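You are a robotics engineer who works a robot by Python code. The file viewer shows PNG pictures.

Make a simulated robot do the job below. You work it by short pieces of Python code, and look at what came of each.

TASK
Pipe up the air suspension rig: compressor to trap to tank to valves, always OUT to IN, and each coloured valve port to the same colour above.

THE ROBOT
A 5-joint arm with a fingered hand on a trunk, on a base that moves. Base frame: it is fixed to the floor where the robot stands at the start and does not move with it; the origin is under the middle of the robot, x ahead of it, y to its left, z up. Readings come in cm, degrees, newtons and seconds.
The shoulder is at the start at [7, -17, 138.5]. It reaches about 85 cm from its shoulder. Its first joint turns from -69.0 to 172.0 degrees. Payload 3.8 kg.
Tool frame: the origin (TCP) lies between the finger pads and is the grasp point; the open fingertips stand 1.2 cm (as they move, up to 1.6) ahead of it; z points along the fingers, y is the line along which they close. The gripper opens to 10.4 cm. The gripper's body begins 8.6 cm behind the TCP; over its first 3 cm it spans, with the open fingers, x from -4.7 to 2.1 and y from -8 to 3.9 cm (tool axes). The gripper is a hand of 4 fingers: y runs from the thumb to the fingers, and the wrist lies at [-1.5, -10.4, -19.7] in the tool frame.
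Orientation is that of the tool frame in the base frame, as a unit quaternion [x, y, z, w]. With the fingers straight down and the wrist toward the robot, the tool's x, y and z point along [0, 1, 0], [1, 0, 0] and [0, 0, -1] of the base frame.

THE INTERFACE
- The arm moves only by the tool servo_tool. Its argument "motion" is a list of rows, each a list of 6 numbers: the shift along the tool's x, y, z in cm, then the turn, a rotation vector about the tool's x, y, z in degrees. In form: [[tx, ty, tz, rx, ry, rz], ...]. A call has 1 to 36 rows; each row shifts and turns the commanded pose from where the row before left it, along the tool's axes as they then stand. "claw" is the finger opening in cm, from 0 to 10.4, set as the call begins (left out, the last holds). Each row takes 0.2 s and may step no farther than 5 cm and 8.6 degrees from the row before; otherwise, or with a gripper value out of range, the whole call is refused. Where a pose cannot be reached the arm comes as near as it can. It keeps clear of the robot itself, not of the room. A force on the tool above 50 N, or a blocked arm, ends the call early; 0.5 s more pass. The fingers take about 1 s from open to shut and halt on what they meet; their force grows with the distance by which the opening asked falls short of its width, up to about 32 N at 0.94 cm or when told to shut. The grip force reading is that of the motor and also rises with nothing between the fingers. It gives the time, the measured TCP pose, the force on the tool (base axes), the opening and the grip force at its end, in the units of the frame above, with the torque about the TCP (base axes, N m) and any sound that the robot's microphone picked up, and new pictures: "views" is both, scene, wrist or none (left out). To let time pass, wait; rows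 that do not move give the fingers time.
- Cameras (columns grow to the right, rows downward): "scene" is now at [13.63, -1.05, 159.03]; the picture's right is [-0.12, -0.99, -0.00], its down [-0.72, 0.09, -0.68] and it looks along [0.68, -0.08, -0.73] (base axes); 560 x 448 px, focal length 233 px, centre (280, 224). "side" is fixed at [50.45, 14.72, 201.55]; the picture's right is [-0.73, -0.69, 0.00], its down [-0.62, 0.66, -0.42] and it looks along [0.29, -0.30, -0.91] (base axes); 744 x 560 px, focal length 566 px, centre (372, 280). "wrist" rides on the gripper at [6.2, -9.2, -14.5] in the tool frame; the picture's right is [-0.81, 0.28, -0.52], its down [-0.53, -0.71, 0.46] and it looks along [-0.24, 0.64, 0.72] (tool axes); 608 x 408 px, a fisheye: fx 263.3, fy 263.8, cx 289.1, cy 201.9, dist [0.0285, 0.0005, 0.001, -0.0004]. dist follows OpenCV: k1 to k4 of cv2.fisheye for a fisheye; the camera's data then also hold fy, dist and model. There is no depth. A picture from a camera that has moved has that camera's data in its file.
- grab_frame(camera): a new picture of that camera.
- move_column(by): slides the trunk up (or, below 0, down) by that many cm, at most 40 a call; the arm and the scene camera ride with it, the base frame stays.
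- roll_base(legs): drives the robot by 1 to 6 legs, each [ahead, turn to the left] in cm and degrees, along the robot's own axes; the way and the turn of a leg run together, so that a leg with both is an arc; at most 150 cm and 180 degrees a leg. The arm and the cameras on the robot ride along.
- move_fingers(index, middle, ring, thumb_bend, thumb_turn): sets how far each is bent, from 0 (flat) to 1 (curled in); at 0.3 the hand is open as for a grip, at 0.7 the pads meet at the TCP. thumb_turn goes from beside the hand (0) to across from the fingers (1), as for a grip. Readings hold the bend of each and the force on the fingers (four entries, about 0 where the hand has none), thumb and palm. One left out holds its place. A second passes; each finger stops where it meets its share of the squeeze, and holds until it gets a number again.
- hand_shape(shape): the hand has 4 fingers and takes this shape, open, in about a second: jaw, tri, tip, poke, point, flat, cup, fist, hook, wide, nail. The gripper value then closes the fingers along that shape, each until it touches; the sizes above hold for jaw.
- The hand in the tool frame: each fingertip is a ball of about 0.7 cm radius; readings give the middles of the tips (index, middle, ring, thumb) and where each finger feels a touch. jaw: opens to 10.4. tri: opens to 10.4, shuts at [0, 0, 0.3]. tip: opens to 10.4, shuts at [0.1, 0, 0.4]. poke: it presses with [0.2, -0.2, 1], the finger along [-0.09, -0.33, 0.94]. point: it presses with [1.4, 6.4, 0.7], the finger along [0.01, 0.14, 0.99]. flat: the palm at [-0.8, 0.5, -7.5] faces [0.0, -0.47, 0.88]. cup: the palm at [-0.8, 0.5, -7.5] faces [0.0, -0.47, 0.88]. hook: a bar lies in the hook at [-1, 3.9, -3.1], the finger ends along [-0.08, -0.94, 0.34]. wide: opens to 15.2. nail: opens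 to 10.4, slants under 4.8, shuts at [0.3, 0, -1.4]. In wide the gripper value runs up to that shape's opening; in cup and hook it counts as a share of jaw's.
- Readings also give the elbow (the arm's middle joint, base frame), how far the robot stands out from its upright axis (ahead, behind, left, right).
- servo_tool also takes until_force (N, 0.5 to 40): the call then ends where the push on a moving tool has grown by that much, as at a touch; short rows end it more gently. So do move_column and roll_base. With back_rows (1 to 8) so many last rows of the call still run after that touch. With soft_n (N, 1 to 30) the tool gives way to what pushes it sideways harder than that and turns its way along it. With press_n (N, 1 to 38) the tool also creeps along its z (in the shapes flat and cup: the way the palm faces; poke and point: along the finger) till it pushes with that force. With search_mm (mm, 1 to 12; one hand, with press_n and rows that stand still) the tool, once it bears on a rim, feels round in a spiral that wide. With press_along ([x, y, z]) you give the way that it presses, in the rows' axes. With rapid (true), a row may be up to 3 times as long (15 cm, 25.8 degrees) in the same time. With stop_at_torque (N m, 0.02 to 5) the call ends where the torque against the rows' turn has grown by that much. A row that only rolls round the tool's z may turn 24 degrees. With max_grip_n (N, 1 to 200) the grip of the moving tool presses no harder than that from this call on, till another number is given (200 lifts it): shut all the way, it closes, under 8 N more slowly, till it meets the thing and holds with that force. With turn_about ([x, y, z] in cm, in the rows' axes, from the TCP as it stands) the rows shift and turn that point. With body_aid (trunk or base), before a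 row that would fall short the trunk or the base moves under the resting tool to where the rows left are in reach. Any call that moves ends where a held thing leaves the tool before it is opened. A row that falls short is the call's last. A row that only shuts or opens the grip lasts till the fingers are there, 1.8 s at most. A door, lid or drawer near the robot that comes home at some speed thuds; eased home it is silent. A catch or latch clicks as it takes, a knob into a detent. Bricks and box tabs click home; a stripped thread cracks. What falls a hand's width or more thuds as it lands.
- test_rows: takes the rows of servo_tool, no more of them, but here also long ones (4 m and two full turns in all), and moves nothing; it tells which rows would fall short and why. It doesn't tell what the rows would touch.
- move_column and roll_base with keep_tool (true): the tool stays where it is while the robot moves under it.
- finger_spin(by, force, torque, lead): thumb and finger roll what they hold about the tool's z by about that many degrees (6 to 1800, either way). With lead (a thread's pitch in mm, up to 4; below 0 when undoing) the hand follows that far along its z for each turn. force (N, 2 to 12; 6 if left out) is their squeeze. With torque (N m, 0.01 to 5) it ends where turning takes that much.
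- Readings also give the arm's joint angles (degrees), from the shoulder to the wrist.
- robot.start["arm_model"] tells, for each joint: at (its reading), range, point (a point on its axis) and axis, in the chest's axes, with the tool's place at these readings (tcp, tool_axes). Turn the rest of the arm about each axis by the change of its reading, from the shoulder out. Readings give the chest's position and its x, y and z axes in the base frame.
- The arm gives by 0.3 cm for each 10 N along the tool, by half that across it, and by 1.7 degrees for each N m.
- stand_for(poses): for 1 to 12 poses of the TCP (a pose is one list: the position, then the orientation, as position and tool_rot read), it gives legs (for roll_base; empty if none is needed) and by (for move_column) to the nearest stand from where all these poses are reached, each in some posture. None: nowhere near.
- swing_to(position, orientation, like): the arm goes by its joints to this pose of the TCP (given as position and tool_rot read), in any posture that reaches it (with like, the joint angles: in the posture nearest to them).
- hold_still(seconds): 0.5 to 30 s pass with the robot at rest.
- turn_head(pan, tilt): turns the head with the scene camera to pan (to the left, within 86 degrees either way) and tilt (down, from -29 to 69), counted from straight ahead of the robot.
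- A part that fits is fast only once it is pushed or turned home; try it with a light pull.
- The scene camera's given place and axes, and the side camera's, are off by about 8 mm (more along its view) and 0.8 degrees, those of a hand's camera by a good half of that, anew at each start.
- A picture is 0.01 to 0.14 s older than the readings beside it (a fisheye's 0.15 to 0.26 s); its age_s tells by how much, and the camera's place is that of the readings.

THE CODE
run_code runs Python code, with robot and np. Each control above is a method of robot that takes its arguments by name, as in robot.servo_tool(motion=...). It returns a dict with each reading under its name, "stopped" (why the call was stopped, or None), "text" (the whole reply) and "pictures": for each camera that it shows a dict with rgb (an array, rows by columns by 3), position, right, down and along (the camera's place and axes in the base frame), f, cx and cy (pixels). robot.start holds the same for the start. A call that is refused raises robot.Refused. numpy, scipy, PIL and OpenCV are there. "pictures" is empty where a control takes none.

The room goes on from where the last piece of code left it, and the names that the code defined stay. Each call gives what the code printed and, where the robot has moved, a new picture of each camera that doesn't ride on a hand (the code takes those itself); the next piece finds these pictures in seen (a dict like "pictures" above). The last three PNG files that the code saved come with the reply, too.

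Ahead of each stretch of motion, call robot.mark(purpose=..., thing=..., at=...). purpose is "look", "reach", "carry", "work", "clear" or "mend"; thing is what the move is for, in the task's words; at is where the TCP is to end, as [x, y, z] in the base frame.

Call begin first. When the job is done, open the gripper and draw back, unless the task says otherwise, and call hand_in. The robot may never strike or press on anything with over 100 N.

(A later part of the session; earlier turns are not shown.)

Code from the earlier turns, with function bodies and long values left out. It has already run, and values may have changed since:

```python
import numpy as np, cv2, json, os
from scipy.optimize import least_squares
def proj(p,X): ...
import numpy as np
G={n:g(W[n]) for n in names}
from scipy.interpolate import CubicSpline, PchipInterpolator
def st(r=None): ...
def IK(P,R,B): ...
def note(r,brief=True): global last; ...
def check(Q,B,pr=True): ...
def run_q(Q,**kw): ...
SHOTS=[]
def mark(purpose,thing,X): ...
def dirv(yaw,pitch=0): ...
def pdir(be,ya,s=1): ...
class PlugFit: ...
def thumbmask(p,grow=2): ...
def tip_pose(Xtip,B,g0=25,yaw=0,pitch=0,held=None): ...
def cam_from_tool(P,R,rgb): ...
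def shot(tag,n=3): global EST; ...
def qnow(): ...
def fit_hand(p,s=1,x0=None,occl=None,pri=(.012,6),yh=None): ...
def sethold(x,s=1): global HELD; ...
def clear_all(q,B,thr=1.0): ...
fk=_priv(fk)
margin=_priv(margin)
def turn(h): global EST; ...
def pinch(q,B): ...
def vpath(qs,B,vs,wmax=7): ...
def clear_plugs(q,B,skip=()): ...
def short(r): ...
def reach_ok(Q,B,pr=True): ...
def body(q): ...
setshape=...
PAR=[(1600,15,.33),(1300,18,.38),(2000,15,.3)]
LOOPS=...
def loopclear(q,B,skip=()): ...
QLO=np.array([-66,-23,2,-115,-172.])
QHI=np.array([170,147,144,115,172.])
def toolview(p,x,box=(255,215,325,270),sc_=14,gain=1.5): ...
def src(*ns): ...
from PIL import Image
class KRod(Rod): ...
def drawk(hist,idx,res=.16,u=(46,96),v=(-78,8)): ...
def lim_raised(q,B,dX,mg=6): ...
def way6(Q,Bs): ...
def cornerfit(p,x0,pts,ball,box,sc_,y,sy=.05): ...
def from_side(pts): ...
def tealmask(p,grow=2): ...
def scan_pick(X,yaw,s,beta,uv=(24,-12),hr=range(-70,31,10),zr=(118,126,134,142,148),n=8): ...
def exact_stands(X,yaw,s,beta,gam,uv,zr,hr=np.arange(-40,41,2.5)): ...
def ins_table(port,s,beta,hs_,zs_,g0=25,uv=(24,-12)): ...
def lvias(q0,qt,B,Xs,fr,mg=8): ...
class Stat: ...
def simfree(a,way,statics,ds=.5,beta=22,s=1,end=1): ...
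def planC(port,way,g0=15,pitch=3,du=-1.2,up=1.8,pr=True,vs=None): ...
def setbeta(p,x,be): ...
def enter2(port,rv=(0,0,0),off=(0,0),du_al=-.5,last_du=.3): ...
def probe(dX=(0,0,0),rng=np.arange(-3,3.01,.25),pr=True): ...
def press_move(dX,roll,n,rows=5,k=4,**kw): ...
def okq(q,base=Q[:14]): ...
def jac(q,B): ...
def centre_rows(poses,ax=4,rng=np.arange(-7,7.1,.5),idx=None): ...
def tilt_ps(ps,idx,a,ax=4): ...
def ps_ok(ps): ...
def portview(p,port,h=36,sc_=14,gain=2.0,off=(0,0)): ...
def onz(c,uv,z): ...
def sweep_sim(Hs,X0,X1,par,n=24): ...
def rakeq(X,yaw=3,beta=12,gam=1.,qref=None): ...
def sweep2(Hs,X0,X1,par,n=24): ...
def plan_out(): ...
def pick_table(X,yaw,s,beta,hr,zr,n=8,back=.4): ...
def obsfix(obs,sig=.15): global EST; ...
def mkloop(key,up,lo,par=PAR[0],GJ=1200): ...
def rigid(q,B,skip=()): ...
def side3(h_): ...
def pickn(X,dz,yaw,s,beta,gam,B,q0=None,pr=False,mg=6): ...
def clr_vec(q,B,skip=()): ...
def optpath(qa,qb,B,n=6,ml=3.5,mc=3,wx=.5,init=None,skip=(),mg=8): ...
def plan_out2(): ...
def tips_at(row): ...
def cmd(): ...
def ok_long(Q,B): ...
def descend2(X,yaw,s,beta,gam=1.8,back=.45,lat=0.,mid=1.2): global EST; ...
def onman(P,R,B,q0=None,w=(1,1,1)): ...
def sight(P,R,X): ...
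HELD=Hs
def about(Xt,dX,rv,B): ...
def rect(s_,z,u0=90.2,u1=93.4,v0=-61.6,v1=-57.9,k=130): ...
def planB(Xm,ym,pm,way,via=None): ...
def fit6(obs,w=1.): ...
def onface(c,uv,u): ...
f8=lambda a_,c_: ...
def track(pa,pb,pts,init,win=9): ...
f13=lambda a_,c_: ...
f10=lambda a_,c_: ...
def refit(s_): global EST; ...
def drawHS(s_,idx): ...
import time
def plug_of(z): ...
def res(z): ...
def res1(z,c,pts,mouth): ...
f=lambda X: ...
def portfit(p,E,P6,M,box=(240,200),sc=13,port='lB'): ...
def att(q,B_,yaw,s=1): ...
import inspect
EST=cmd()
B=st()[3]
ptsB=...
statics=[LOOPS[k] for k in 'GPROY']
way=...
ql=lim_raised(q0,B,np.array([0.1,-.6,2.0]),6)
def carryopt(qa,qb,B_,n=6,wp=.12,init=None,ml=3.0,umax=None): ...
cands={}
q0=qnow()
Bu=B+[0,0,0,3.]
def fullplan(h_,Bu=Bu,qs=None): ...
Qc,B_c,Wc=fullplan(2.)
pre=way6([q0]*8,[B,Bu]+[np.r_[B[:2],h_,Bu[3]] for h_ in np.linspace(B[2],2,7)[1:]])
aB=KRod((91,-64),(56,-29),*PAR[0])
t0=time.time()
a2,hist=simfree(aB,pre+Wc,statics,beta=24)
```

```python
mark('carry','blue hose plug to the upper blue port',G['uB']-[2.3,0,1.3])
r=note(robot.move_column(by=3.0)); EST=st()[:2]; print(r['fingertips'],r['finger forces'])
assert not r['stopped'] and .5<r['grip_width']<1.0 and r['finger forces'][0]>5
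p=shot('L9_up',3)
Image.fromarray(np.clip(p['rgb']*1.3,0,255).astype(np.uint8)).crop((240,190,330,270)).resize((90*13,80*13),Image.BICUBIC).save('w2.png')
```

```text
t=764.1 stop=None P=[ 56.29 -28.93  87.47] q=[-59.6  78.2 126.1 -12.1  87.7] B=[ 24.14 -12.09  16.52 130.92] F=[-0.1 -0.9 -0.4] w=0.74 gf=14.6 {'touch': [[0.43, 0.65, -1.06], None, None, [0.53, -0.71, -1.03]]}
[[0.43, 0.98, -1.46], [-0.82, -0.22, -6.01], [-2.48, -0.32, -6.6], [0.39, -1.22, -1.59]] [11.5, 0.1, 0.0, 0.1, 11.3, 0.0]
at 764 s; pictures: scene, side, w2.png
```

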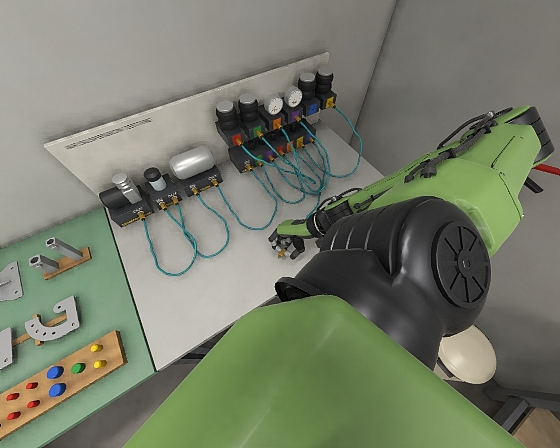

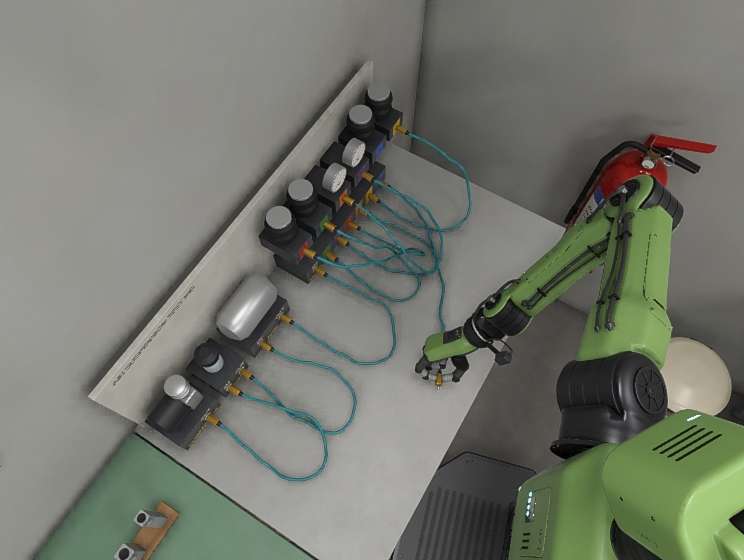

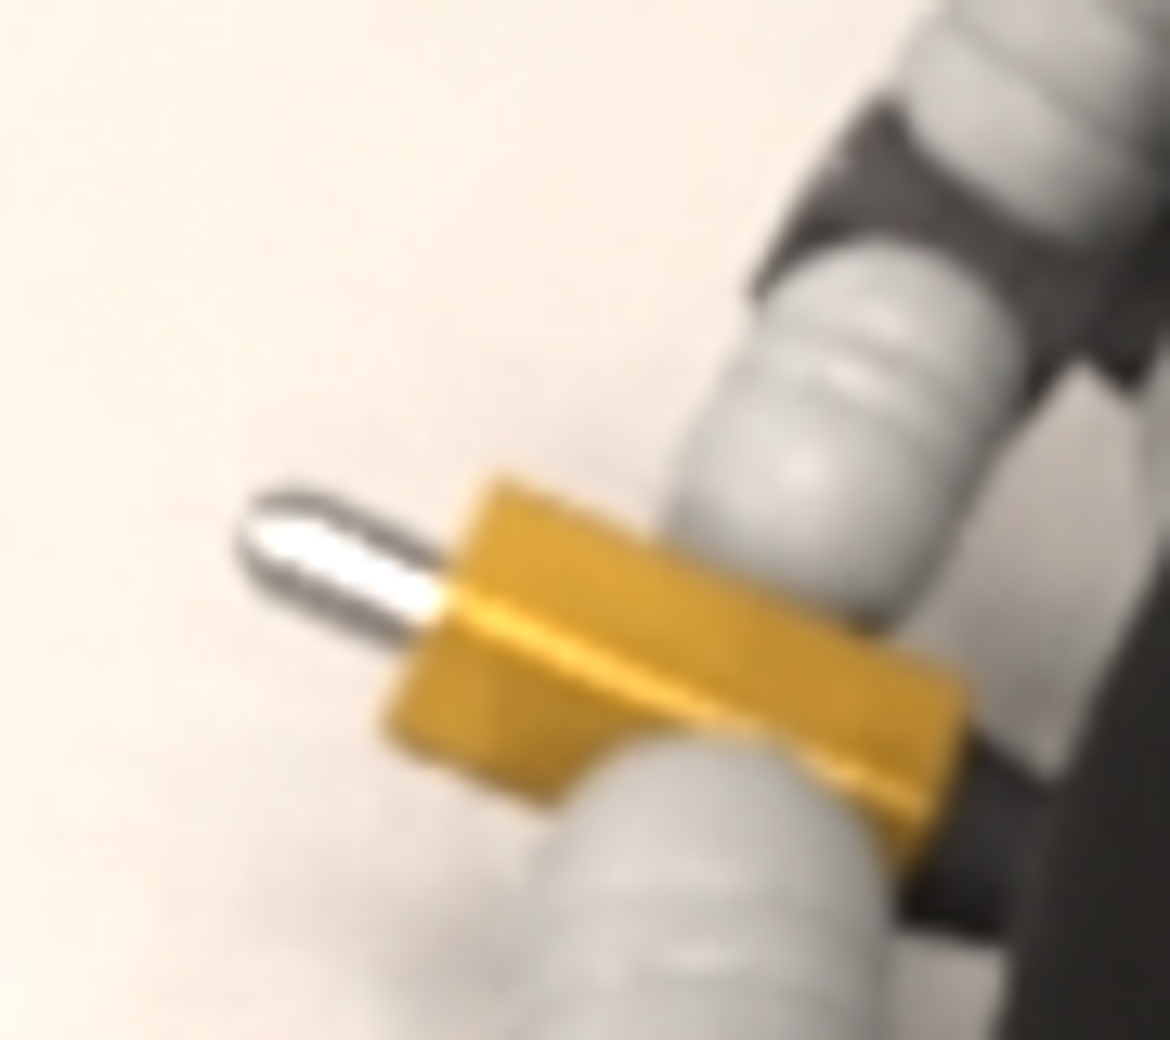

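```python
x=cornerfit(p,[.5,0,-1.05,24,2,0],[(503,472),(380,728),(447,597),(978,692),(932,808)],(292,537),(240,190),13,-.05)
print('ref on table:'); x_t=cornerfit(SHOTS[-2],[.5,0,-1.05,24,2,0],[(478,485),(368,745),(418,615),(975,668),(918,800)],(288,567),(240,190),13,-.05)
r=turn(2.0); print(r['fingertips'],r['finger forces'])
```

```text
cornerfit [ 0.56 -0.03 -1.18 20.32  3.64 55.29] cost 2.2 sd [0.03 0.05 0.07 1.71 1.11 2.17]
ref on table:
   cornerfit [ 0.53 -0.04 -1.13 24.61  2.46 -2.26] cost 1.1 sd [0.03 0.04 0.07 1.64 1.23 2.33]
base -14.5 (3.39, 2, 0)
t=765.5 stop=None P=[ 51.08 -36.58  87.49] q=[-59.6  78.3 126.2 -12.1  87.7] B=[ 24.16 -12.05   1.98 130.91] F=[0.1 0.4 0.2] w=0.74 gf=14.6 {'touch': [[0.44, 0.58, -1.03], None, None, [0.47, -0.66, -1.12]]}
[[0.43, 0.98, -1.46], [-0.86, -0.21, -5.89], [-2.48, -0.32, -6.6], [0.39, -1.22, -1.59]] [11.5, 0.1, 0.0, 0.0, 11.1, 0.0]
at 766 s; pictures: scene, side
```

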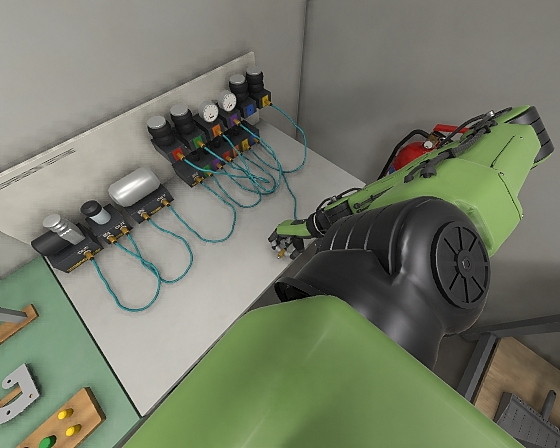

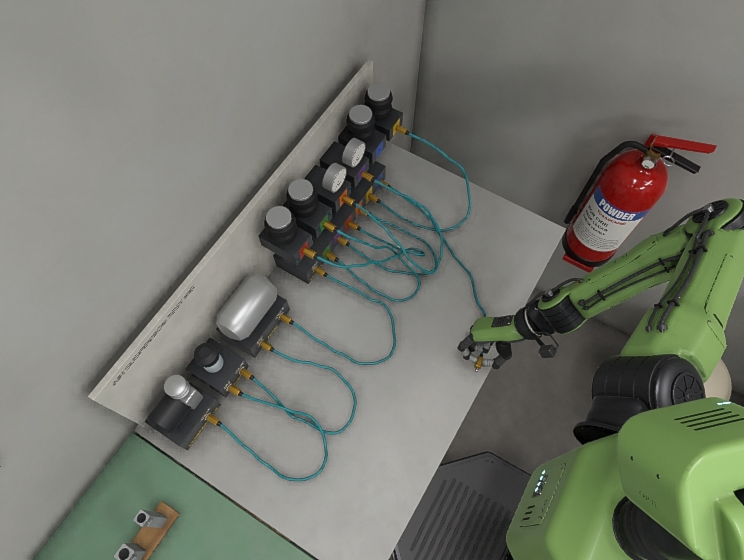

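```python
p=shot('L9_turn',3)
Image.fromarray(np.clip(p['rgb']*1.3,0,255).astype(np.uint8)).crop((240,190,330,270)).resize((90*13,80*13),Image.BICUBIC).save('w2.png')
sethold([.55,-.04,-1.16,20,3,55],1)
EST=cmd(); B=st()[3]; q0=qnow(); print(q0.round(1),fk(q0,B)[0].round(2),EST[0].round(2))
for be in (15,17,19,21):
    oe=tip_pose(G['uB']+[1,0,0],B,5,0,0,held=dict(C=HELD['C'],d=pdir(be,3,1),s=1)); print(be,round(oe['gam'],1),clear_all(oe['q'],B,1.5),clear_plugs(oe['q'],B)[:2])
```

```text
cmd-EST [-0.02 -0.03 -0.02] [-0.08  0.02 -0.04]
[-60.   78.5 126.3 -12.2  87.7] [ 50.9  -36.51  87.41] [ 51.06 -36.53  87.47]
15 12.6 [(1, 11, 0.32), (2, 11, 0.32), (9, 11, 0.73)] (1.0, 'uY')
17 10.6 [(1, 11, 0.4), (2, 11, 0.34), (9, 11, 0.76)] (1.11, 'uY')
19 9.1 [(1, 11, 0.48), (2, 11, 0.36), (9, 11, 0.79)] (1.21, 'uY')
21 7.7 [(1, 11, 0.56), (2, 11, 0.38), (9, 11, 0.82)] (1.28, 'uY')
at 766 s; pictures: scene, side, w2.png
```

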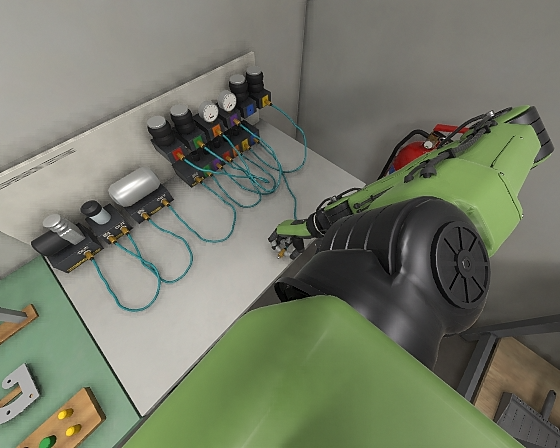

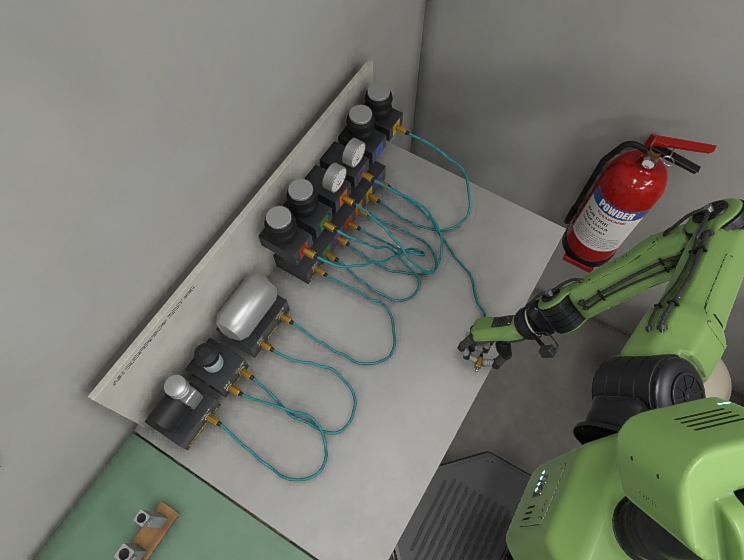

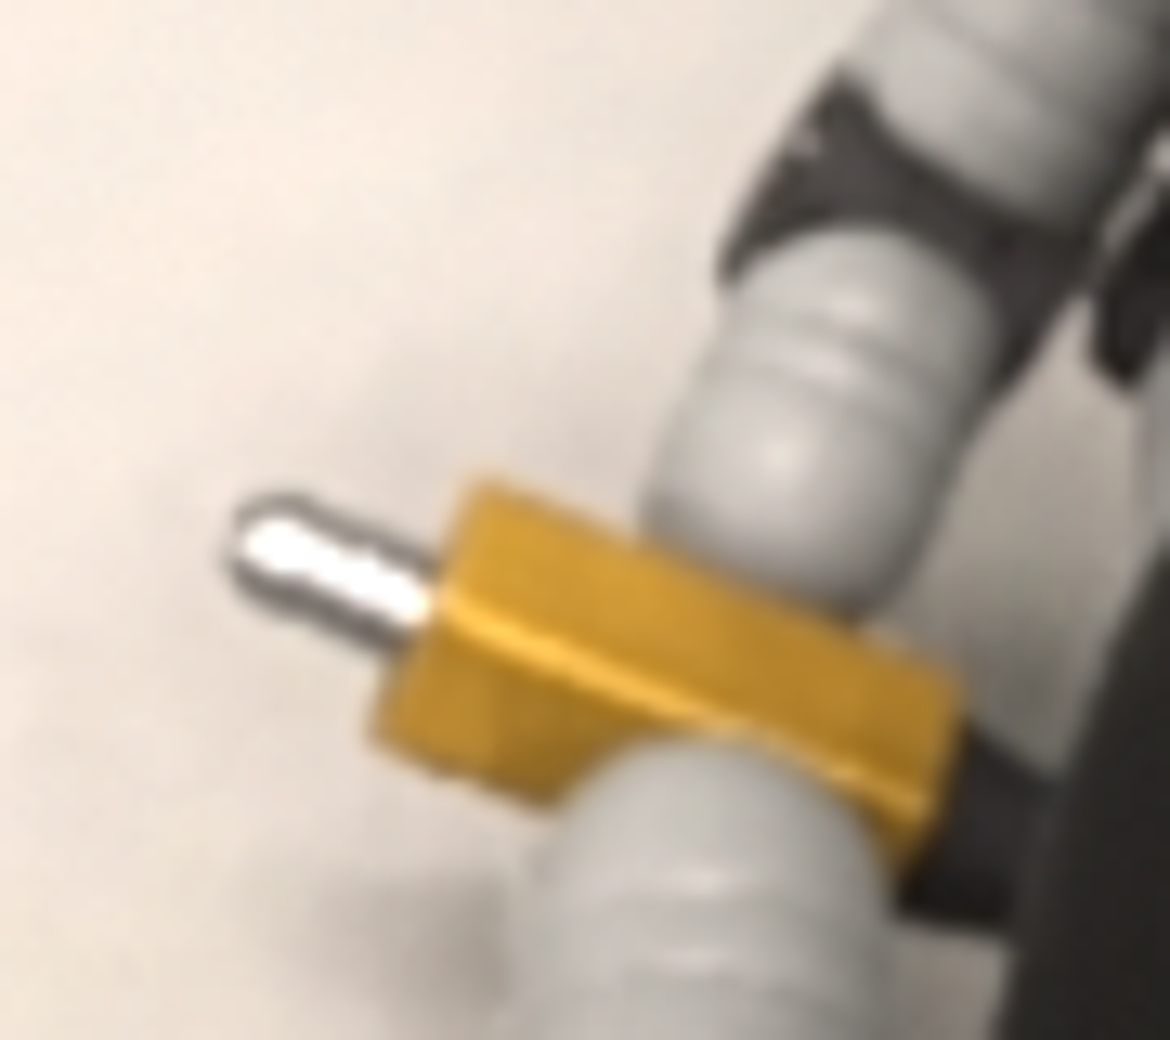

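```python
x=cornerfit(p,[.5,0,-1.05,24,2,0],[(485,475),(365,735),(437,600),(968,685),(930,810)],(280,547),(240,190),13,-.05)
sethold([.55,-.05,-1.16,20,2.5,55],1)
EST=cmd(); B=st()[3]; q0=qnow()
o=tip_pose(G['uB']+[-1.6,-.1,0],B,5,0,0); oa=tip_pose(G['uB']+[-8,-.1,.6],B,o['gam'],1,0)
mid=carryopt(q0,oa['q'],B)
Q=vpath([q0]+mid+[oa['q'],o['q']],B,[1.2]+[2.4]*6+[1.5,.5]); W=way6(Q,[B]*len(Q))
for i in range(0,len(Q),3): print('   ',W[i].round(0),Q[i].round(0),loopclear(Q[i],B,('B',))[:2],round(body(Q[i])))
m=check(Q,B); assert m>1.5 and len(Q)<=36 and reach_ok(Q,B)
r=run_q(Q); print(r['fingertips'],r['finger forces'],short(r))
p=shot('uB_front',4)
Image.fromarray(np.clip(p['rgb']*1.3,0,255).astype(np.uint8)).resize((1216,816),Image.BICUBIC).save('w.png')
Image.fromarray(np.clip(p['rgb']*1.8,0,255).astype(np.uint8)).crop((240,190,330,270)).resize((90*13,80*13),Image.BICUBIC).save('w2.png')
```

```text
cornerfit [ 0.56 -0.03 -1.04 15.68  0.37 62.92] cost 0.8 sd [0.03 0.04 0.07 2.04 1.52 2.38]
   cmd-EST [0. 0. 0.] [0. 0. 0.]
    [ 52. -37.  89.  93.   4.   2.] [-59.  78. 127. -15.  89.] (13.8, 'G') 72
    [ 56. -39.  90.  81.   1.   0.] [-53.  76. 128. -27.  95.] (9.4, 'G') 72
    [ 61. -43.  92.  65.  -1.  -4.] [-44.  73. 129. -42. 102.] (5.1, 'O') 71
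    [ 66. -47.  95.  50.  -2. -11.] [-35.  69. 129. -55. 104.] (4.1, 'O') 69
    [ 69. -52.  98.  37.  -1. -16.] [-25.  65. 125. -66. 104.] (6.0, 'O') 65
    [ 73. -58. 101.  25.   0. -19.] [-12.  59. 118. -75.  98.] (5.3, 'P') 69
    [ 78. -63. 102.  11.   2. -16.] [  7.  50. 104. -82.  90.] (4.1, 'P') 59
    [ 83. -64. 101.   1.  -0.  -3.] [ 26.  40.  83. -86.  84.] (2.0, 'P') 50
    [ 86. -64. 100.  -0.  -1.   2.] [ 35.  36.  71. -84.  81.] (2.1, 'P') 50
    [ 88. -64. 100.  -0.  -0.   4.] [ 40.  35.  63. -81.  79.] (2.0, 'Y') 50
rows 29 minclear (3.0, 2, 11) at 28 margin 7.4
 tcp [[52.0, -37.0, 87.6], [58.1, -40.5, 89.3], [64.6, -46.0, 92.9], [69.6, -52.7, 96.9], [74.3, -60.0, 100.2], [81.1, -64.3, 99.7], [85.8, -64.2, 98.8], [88.5, -64.1, 98.7]] [ 88.54 -64.1   98.72]
t=771.8 stop=None P=[ 88.57 -64.    98.77] q=[ 42.   34.3  60.6 -79.7  78.9] B=[ 24.12 -12.07   2.03 130.91] F=[-0.1  0.2 -0.4] w=0.75 gf=14.2 {'touch': [[0.33, 0.6, -1.03], None, None, [0.18, -0.68, -1.14]], "joints allow a turn about the tool's z of": [0.0, 0.0]}
   err [0.03 0.1  0.05] [0.34 0.07 0.02]
[[0.43, 0.98, -1.46], [-0.86, -0.21, -5.89], [-2.48, -0.32, -6.6], [0.4, -1.23, -1.45]] [12.6, 0.0, 0.0, 0.1, 12.1, 0.0] False
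at 772 s; pictures: scene, side, w.png, w2.png
```

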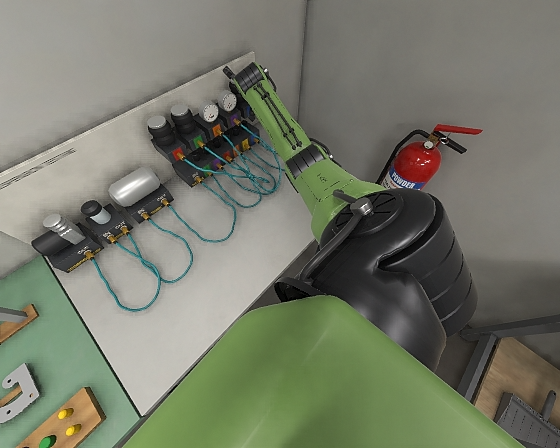

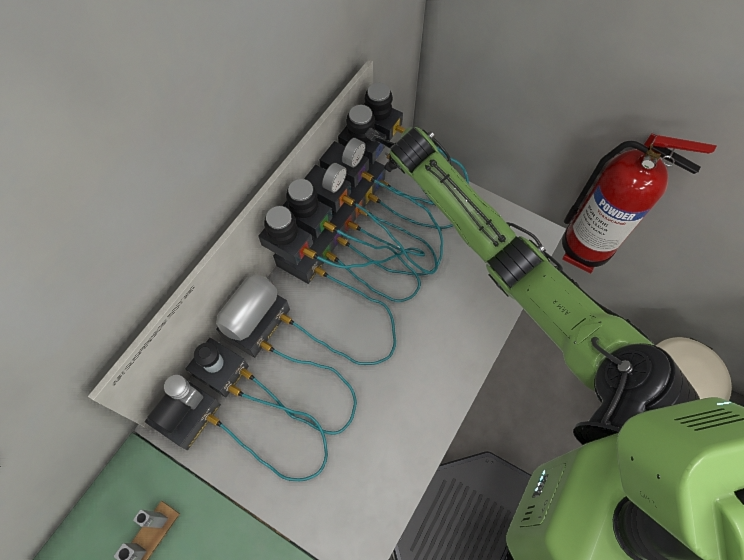

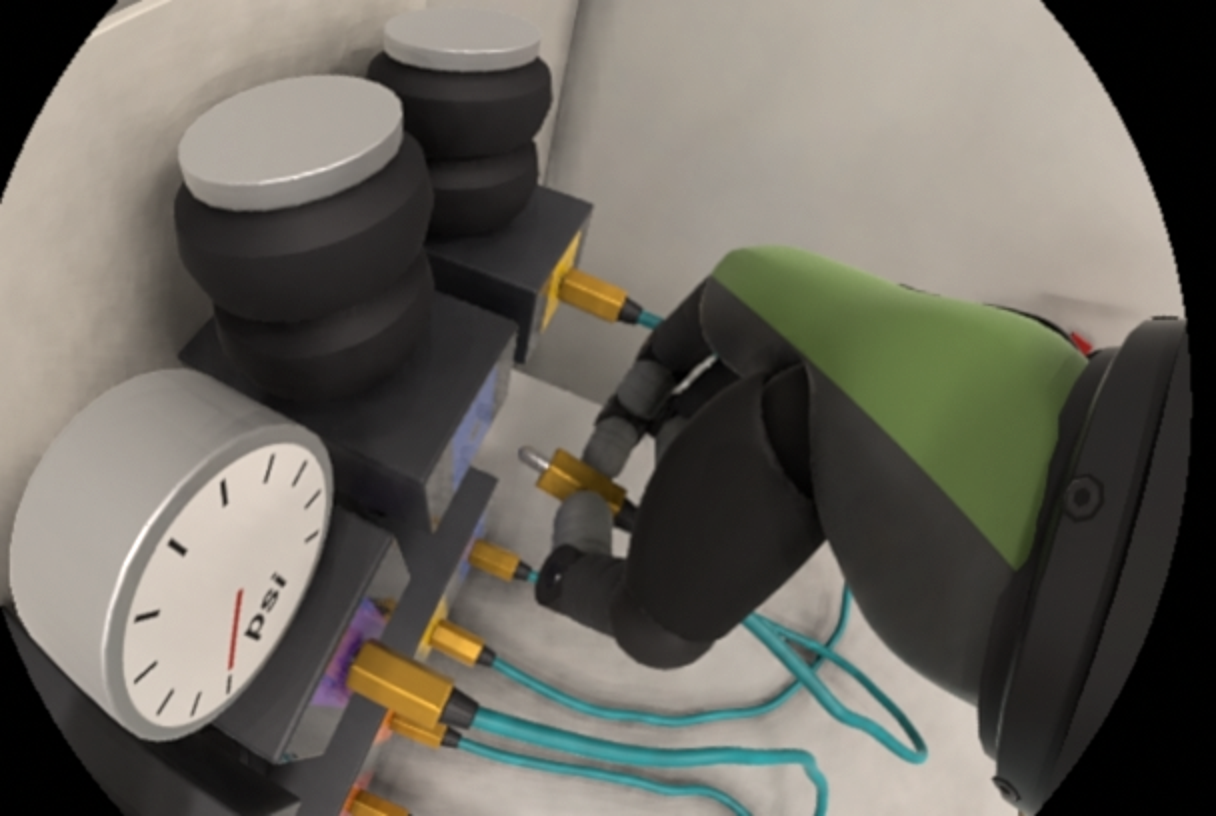

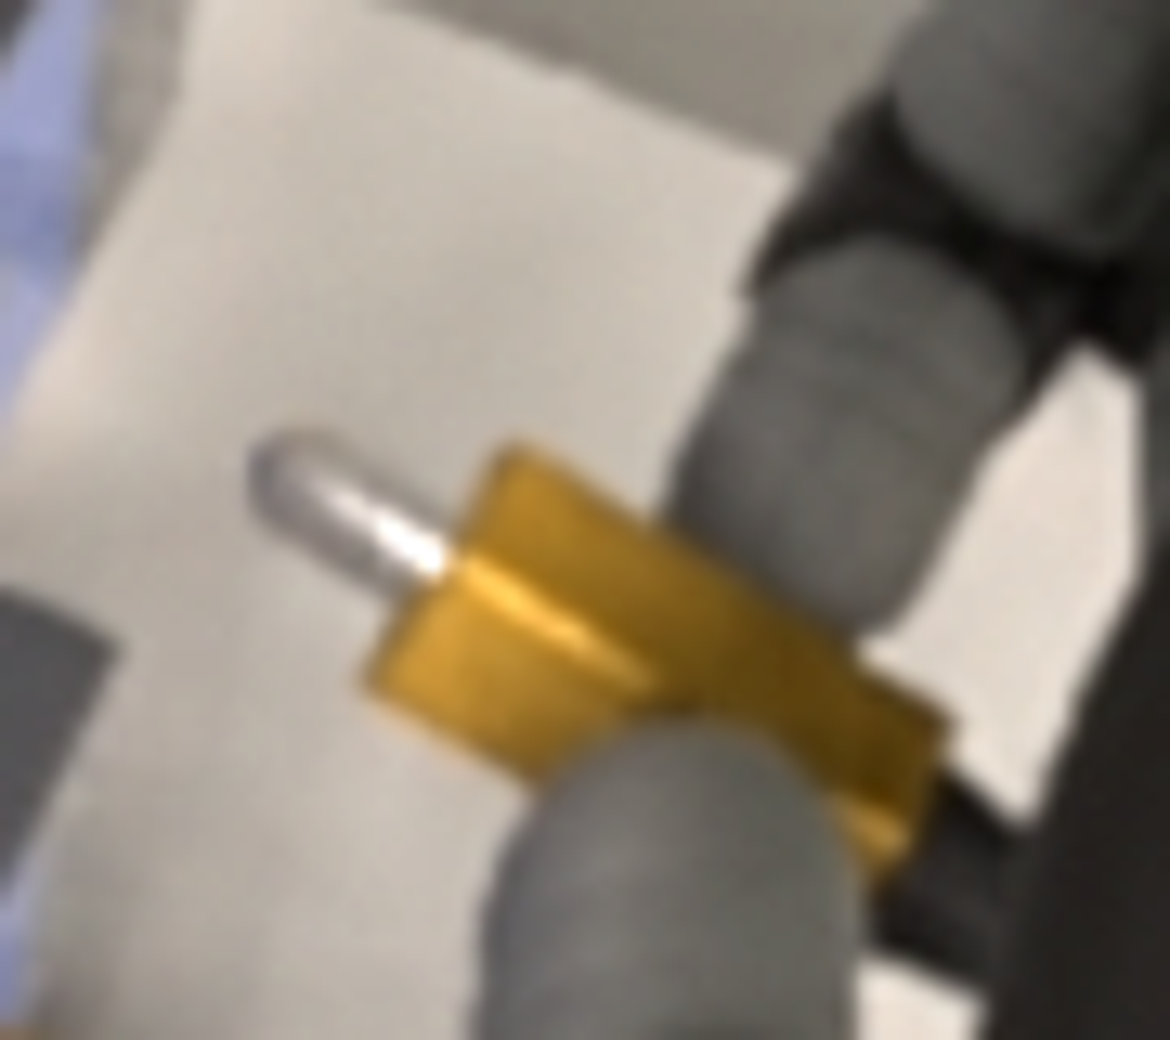

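```python
pts_=[(517,437),(360,683),(458,555),(958,720),(905,845)]
for x0 in ([.55,-.05,-1.16,20,10,0],[.55,-.05,-1.16,12,10,0],[.55,-.05,-1.16,26,10,0]):
    x=cornerfit(p,x0,pts_,(300,478),(240,190),13,0.0)
Image.fromarray(toolview(p,x,box=(250,210,325,275),sc_=14,gain=1.8)).save('f.png')
EST=p['tool']
im,uv0=portview(p,'uB',h=44,sc_=12,gain=1.8); Image.fromarray(im).save('w2.png'); print(uv0)
print(EST[1].round(3),(EST[1]@pdir(x[3],x[4])).round(3))
```

```text
cornerfit [ 0.62 -0.   -1.14 16.04  9.24 49.58] cost 1.5 sd [0.03 0.05 0.07 1.78 1.15 2.28]
   cornerfit [ 0.6   0.02 -1.01  9.35  7.02  1.49] cost 1.0 sd [0.03 0.04 0.07 2.06 1.59 2.43]
   cornerfit [ 0.62 -0.   -1.14 16.04  9.24 49.58] cost 1.5 sd [0.03 0.05 0.07 1.78 1.15 2.28]
(190, 176)
[[ 0.94  0.04  0.34]
 [ 0.01 -0.99  0.1 ]
 [ 0.34 -0.09 -0.94]] [ 0.99 -0.12  0.06]
at 772 s; pictures: f.png, w2.png
```

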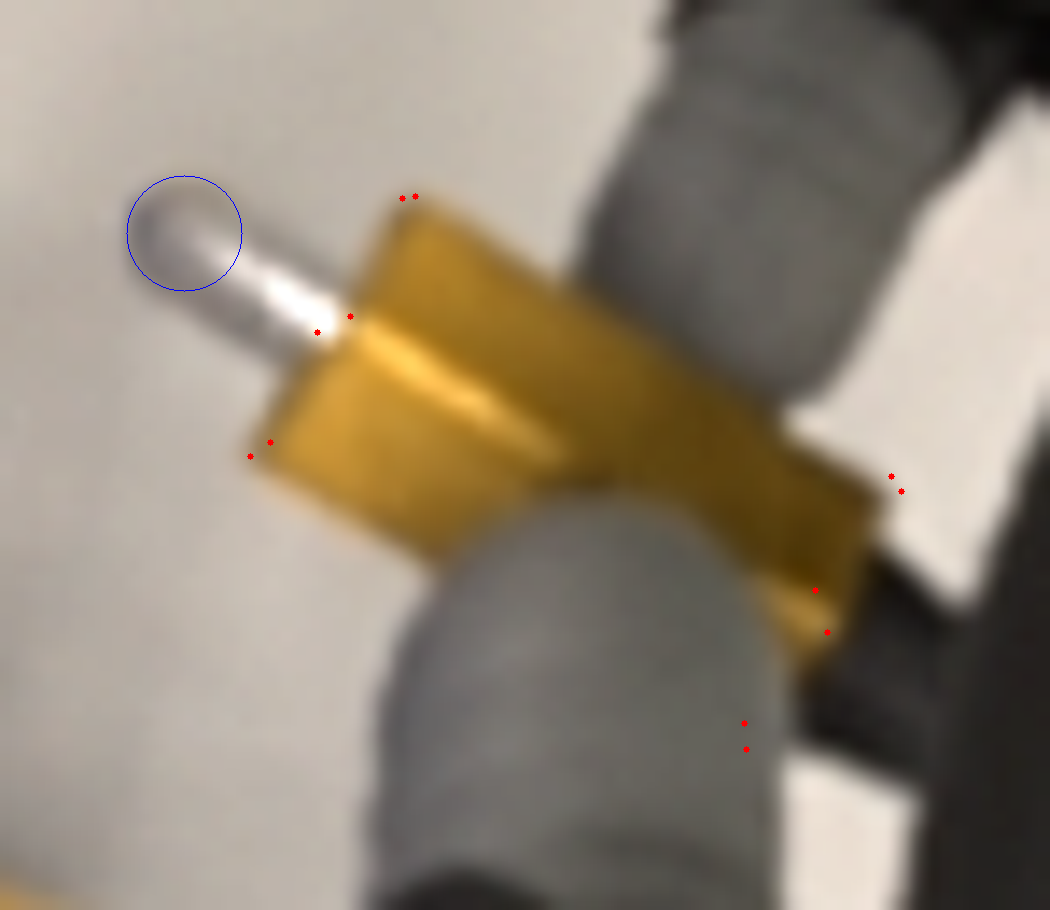

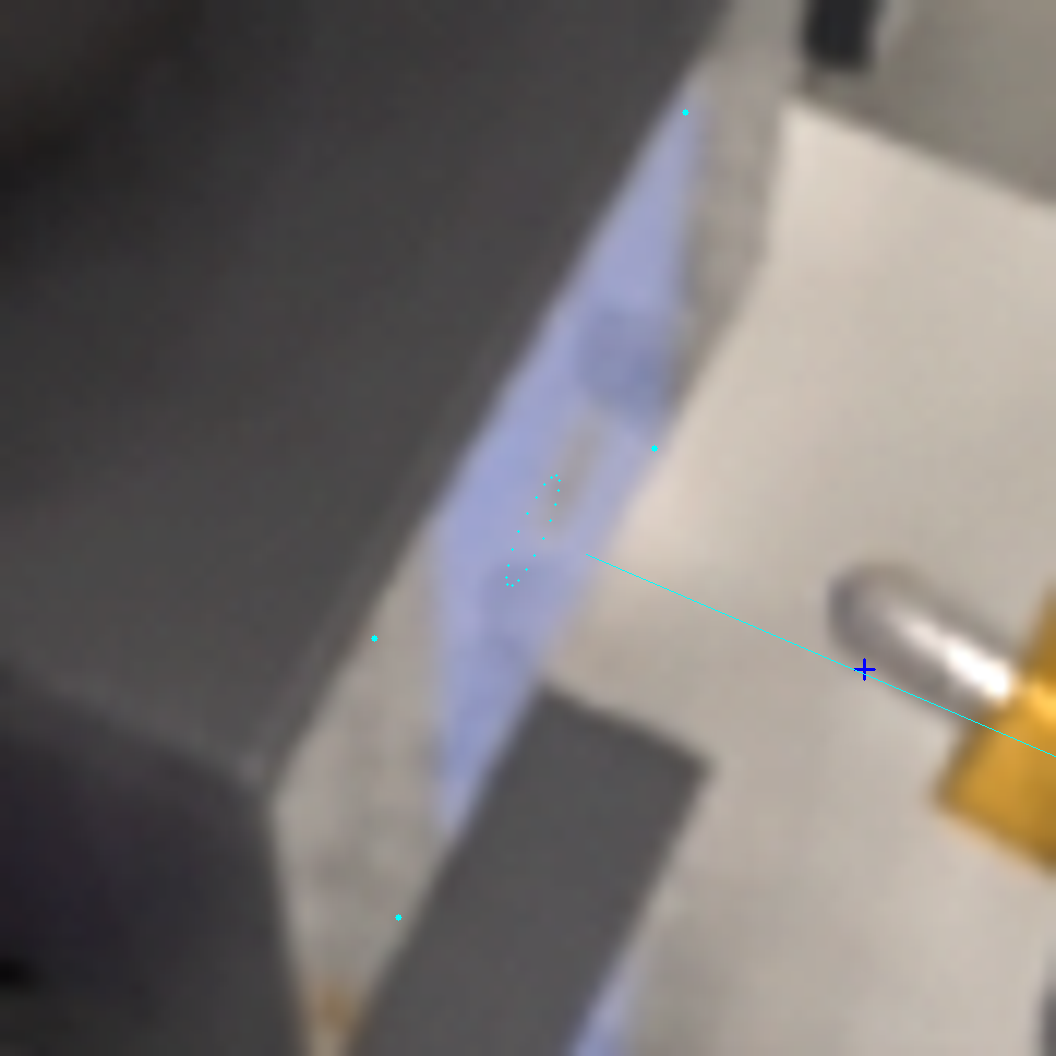

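```python
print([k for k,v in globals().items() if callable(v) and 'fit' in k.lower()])
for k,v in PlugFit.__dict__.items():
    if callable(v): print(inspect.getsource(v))
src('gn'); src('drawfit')
p8=shot('uB_front2',12); EST=p8['tool']
Image.fromarray(np.clip(p8['rgb']*1.8,0,255).astype(np.uint8)).crop((252,212,322,272)).resize((70*17,60*17),Image.LANCZOS).save('w2.png')
```

```text
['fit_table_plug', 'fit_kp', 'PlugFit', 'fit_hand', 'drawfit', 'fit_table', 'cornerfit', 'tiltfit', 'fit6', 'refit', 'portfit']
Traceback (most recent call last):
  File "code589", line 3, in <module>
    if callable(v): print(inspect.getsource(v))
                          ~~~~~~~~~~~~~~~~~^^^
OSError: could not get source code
at 772 s; pictures: none, as the robot has not moved
```

```python
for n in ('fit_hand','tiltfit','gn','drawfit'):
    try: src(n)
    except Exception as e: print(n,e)
p8=shot('uB_front2',12); EST=p8['tool']
Image.fromarray(np.clip(p8['rgb']*1.8,0,255).astype(np.uint8)).crop((252,212,322,272)).resize((70*17,60*17),Image.LANCZOS).save('w2.png')
```

```text
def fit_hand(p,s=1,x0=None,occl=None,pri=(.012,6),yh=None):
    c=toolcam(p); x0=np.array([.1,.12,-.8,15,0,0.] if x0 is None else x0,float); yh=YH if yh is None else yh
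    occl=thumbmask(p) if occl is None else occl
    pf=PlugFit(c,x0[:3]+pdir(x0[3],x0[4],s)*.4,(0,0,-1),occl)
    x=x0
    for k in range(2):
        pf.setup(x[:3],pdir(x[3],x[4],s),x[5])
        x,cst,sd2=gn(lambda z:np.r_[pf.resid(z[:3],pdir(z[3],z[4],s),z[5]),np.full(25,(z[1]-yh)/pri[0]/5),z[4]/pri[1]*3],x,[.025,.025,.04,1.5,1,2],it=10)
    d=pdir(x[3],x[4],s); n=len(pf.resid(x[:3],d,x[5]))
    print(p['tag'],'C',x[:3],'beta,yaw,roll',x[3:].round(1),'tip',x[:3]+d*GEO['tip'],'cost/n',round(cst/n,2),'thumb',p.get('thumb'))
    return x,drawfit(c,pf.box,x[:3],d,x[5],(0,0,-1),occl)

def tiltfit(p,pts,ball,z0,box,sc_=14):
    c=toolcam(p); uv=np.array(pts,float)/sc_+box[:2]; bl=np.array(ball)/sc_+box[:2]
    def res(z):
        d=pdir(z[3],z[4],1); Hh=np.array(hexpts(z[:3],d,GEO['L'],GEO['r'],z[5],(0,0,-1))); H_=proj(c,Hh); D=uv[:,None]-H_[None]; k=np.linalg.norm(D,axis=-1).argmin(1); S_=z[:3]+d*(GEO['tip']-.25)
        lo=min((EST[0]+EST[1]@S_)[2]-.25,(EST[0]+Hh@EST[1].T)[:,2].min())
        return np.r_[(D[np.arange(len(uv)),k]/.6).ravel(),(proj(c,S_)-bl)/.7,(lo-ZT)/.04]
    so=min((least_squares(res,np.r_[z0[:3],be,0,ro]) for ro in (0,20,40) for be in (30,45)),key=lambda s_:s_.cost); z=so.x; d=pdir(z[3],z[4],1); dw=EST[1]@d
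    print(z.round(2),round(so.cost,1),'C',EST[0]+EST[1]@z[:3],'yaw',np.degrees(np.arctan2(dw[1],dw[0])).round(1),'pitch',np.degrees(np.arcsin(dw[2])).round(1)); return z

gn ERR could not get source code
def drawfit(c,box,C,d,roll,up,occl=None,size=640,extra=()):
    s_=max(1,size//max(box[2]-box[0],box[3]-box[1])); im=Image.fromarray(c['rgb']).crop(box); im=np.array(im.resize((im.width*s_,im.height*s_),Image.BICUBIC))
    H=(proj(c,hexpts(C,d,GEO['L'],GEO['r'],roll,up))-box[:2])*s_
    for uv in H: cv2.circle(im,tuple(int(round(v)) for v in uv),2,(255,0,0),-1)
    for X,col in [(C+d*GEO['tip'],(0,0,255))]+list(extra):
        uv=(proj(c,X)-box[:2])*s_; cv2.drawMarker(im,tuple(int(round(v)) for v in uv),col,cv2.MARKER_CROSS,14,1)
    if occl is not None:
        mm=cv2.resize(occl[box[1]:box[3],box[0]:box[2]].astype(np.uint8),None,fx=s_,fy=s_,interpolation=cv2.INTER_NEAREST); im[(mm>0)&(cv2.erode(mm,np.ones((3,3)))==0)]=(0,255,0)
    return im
at 772 s; pictures: w2.png
```

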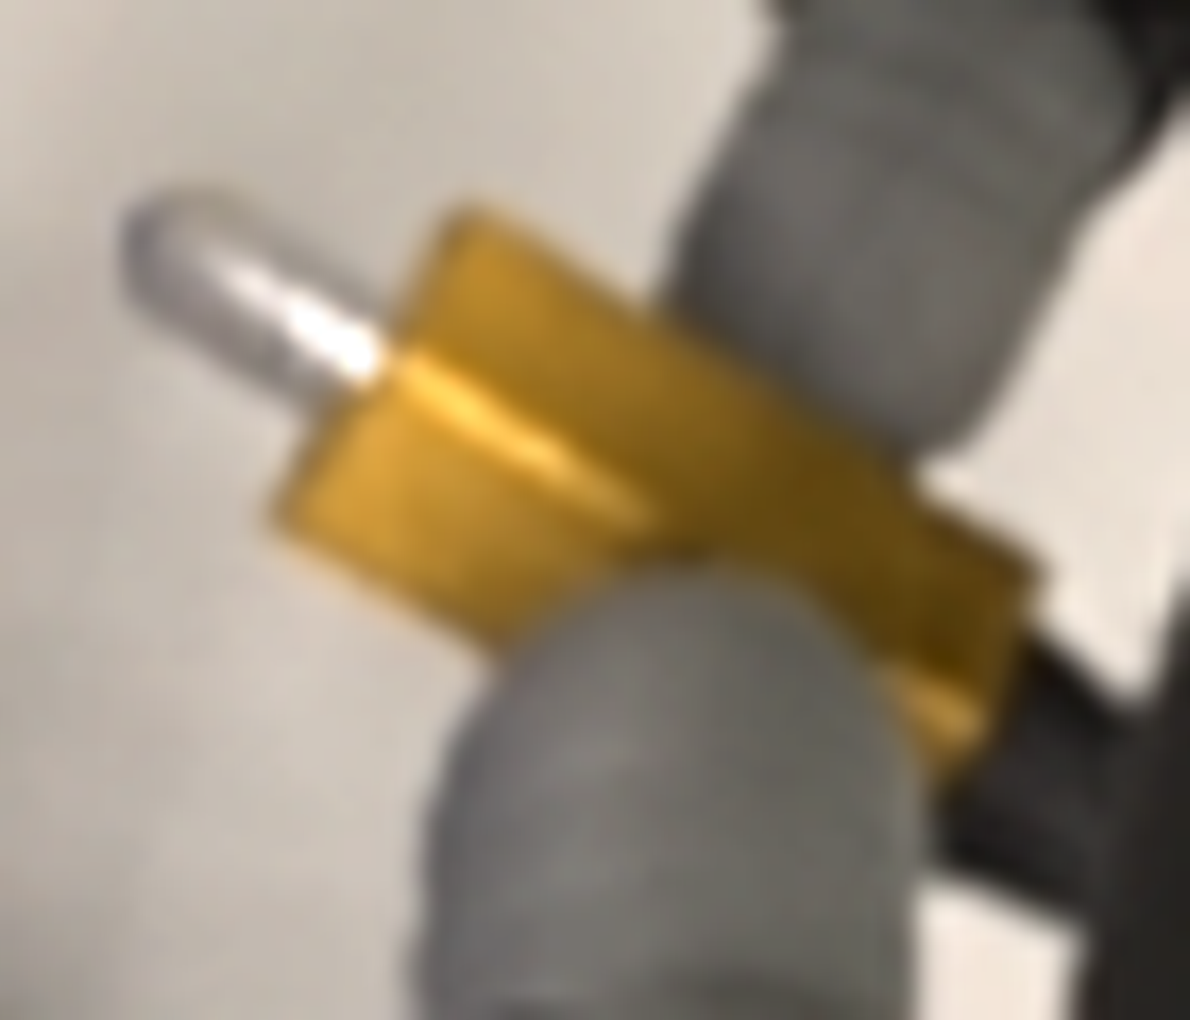

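```python
sel=[s_ for s_ in SHOTS if s_['tag'] in ('L9_shut','L9_up','L9_turn','uB_front2')]
ims=[]
for s_ in sel:
    occ=thumbmask(s_)|tealmask(s_)
    for x0 in ([.56,-.02,-1.1,22,4,0],[.58,0,-1.05,11,6,0]):
        xx,im=fit_hand(s_,1,x0,occ,pri=(.05,60),yh=-.02)
    ims.append(cv2.resize(im,(560,560)))
Image.fromarray(np.vstack([np.hstack(ims[:2]),np.hstack(ims[2:])])).save('f.png')
```

```text
L9_shut C [ 0.56 -0.13 -1.25] beta,yaw,roll [29.   5.2 -4.9] tip [ 2.47  0.06 -0.19] cost/n 0.53 thumb (np.float64(294.0), np.float64(261.0))
L9_shut C [ 0.56 -0.12 -1.23] beta,yaw,roll [28.7  5.  -4.8] tip [ 2.47  0.07 -0.18] cost/n 0.53 thumb (np.float64(294.0), np.float64(261.0))
L9_up C [ 0.46  0.14 -0.84] beta,yaw,roll [16.5  2.1  0.8] tip [ 2.55  0.22 -0.22] cost/n 0.72 thumb (np.float64(294.0), np.float64(260.0))
L9_up C [ 0.47  0.12 -0.87] beta,yaw,roll [16.6  2.3  0.2] tip [ 2.57  0.2  -0.25] cost/n 0.73 thumb (np.float64(294.0), np.float64(260.0))
L9_turn C [ 0.48  0.12 -0.84] beta,yaw,roll [16.6  0.9  1. ] tip [ 2.58  0.15 -0.21] cost/n 0.84 thumb (np.float64(294.0), np.float64(260.0))
L9_turn C [ 0.54  0.04 -0.93] beta,yaw,roll [15.1 -0.1  1.6] tip [ 2.66  0.04 -0.36] cost/n 0.83 thumb (np.float64(294.0), np.float64(260.0))
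uB_front2 C [ 0.71 -0.06 -1.06] beta,yaw,roll [4.6 5.9 2.7] tip [ 2.88  0.16 -0.89] cost/n 1.14 thumb (np.float64(292.0), np.float64(259.0))
uB_front2 C [ 0.56  0.12 -0.81] beta,yaw,roll [7.1 7.8 2.3] tip [ 2.71  0.42 -0.55] cost/n 1.2 thumb (np.float64(292.0), np.float64(259.0))
at 772 s; pictures: f.png
```

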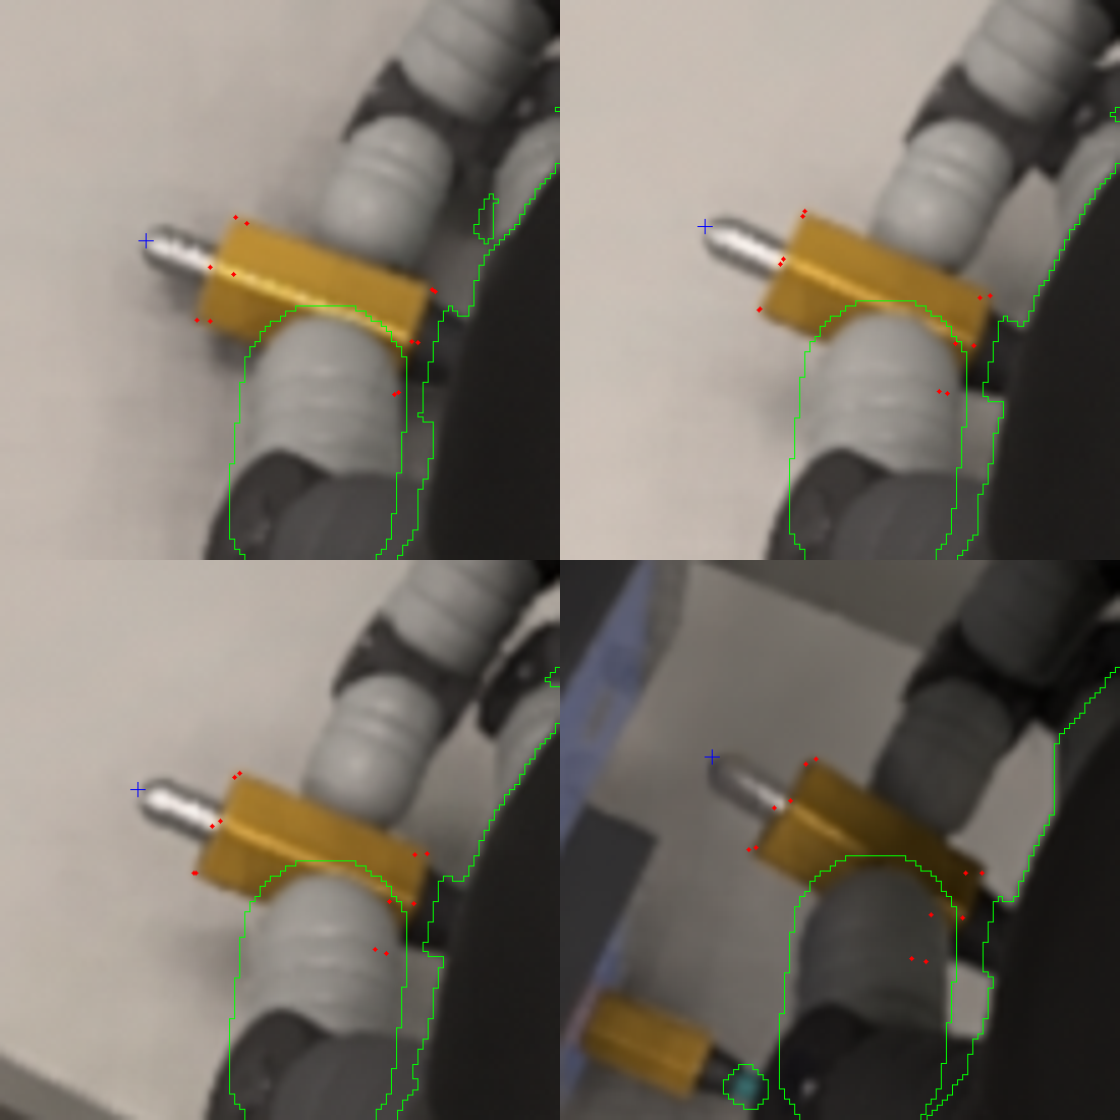

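```python
def crop_lab(p,port,h=40,sc=12,gain=1.8,hv=1.4,hz=1.7,E_=None):
    c=cam_from_tool(*(E_ or p['tool']),None); uv=proj(c,G[port]); u0,v0=int(uv[0])-h,int(uv[1])-h
    im=np.array(Image.fromarray(np.clip(p['rgb']*gain,0,255).astype(np.uint8)).crop((u0,v0,u0+2*h,v0+2*h)).resize((2*h*sc,)*2,Image.BICUBIC))
    for a in (-1,1):
        for e in (-1,1): cv2.circle(im,tuple(int(round(v)) for v in (proj(c,G[port]+[0,hv*a,hz*e])-[u0,v0])*sc),3,(255,0,0),-1)
    cv2.circle(im,tuple(int(round(v)) for v in (uv-[u0,v0])*sc),3,(255,0,0),-1)
    print(port,(u0,v0),sc); return im
Image.fromarray(crop_lab(p8,'uB',40,12)).save('a.png')
Image.fromarray(np.hstack([crop_lab(p8,'uY',32,10),crop_lab(p8,'uP',32,10)])).save('b.png')
pa_=[s_ for s_ in SHOTS if s_['tag']=='lB_after'][-1]
Image.fromarray(np.hstack([crop_lab(pa_,'uB',40,8,1.4),crop_lab(pa_,'uY',40,8,1.4)])).save('c.png')
print(G['uY'],G['uP'])
```

```text
uB (194, 180) 12
uY (247, 112) 10
uP (143, 300) 10
uB (10, 117) 8
uY (75, 58) 8
[ 92.44 -71.46  99.99] [ 92.38 -56.75 100.  ]
at 772 s; pictures: a.png, b.png, c.png
```

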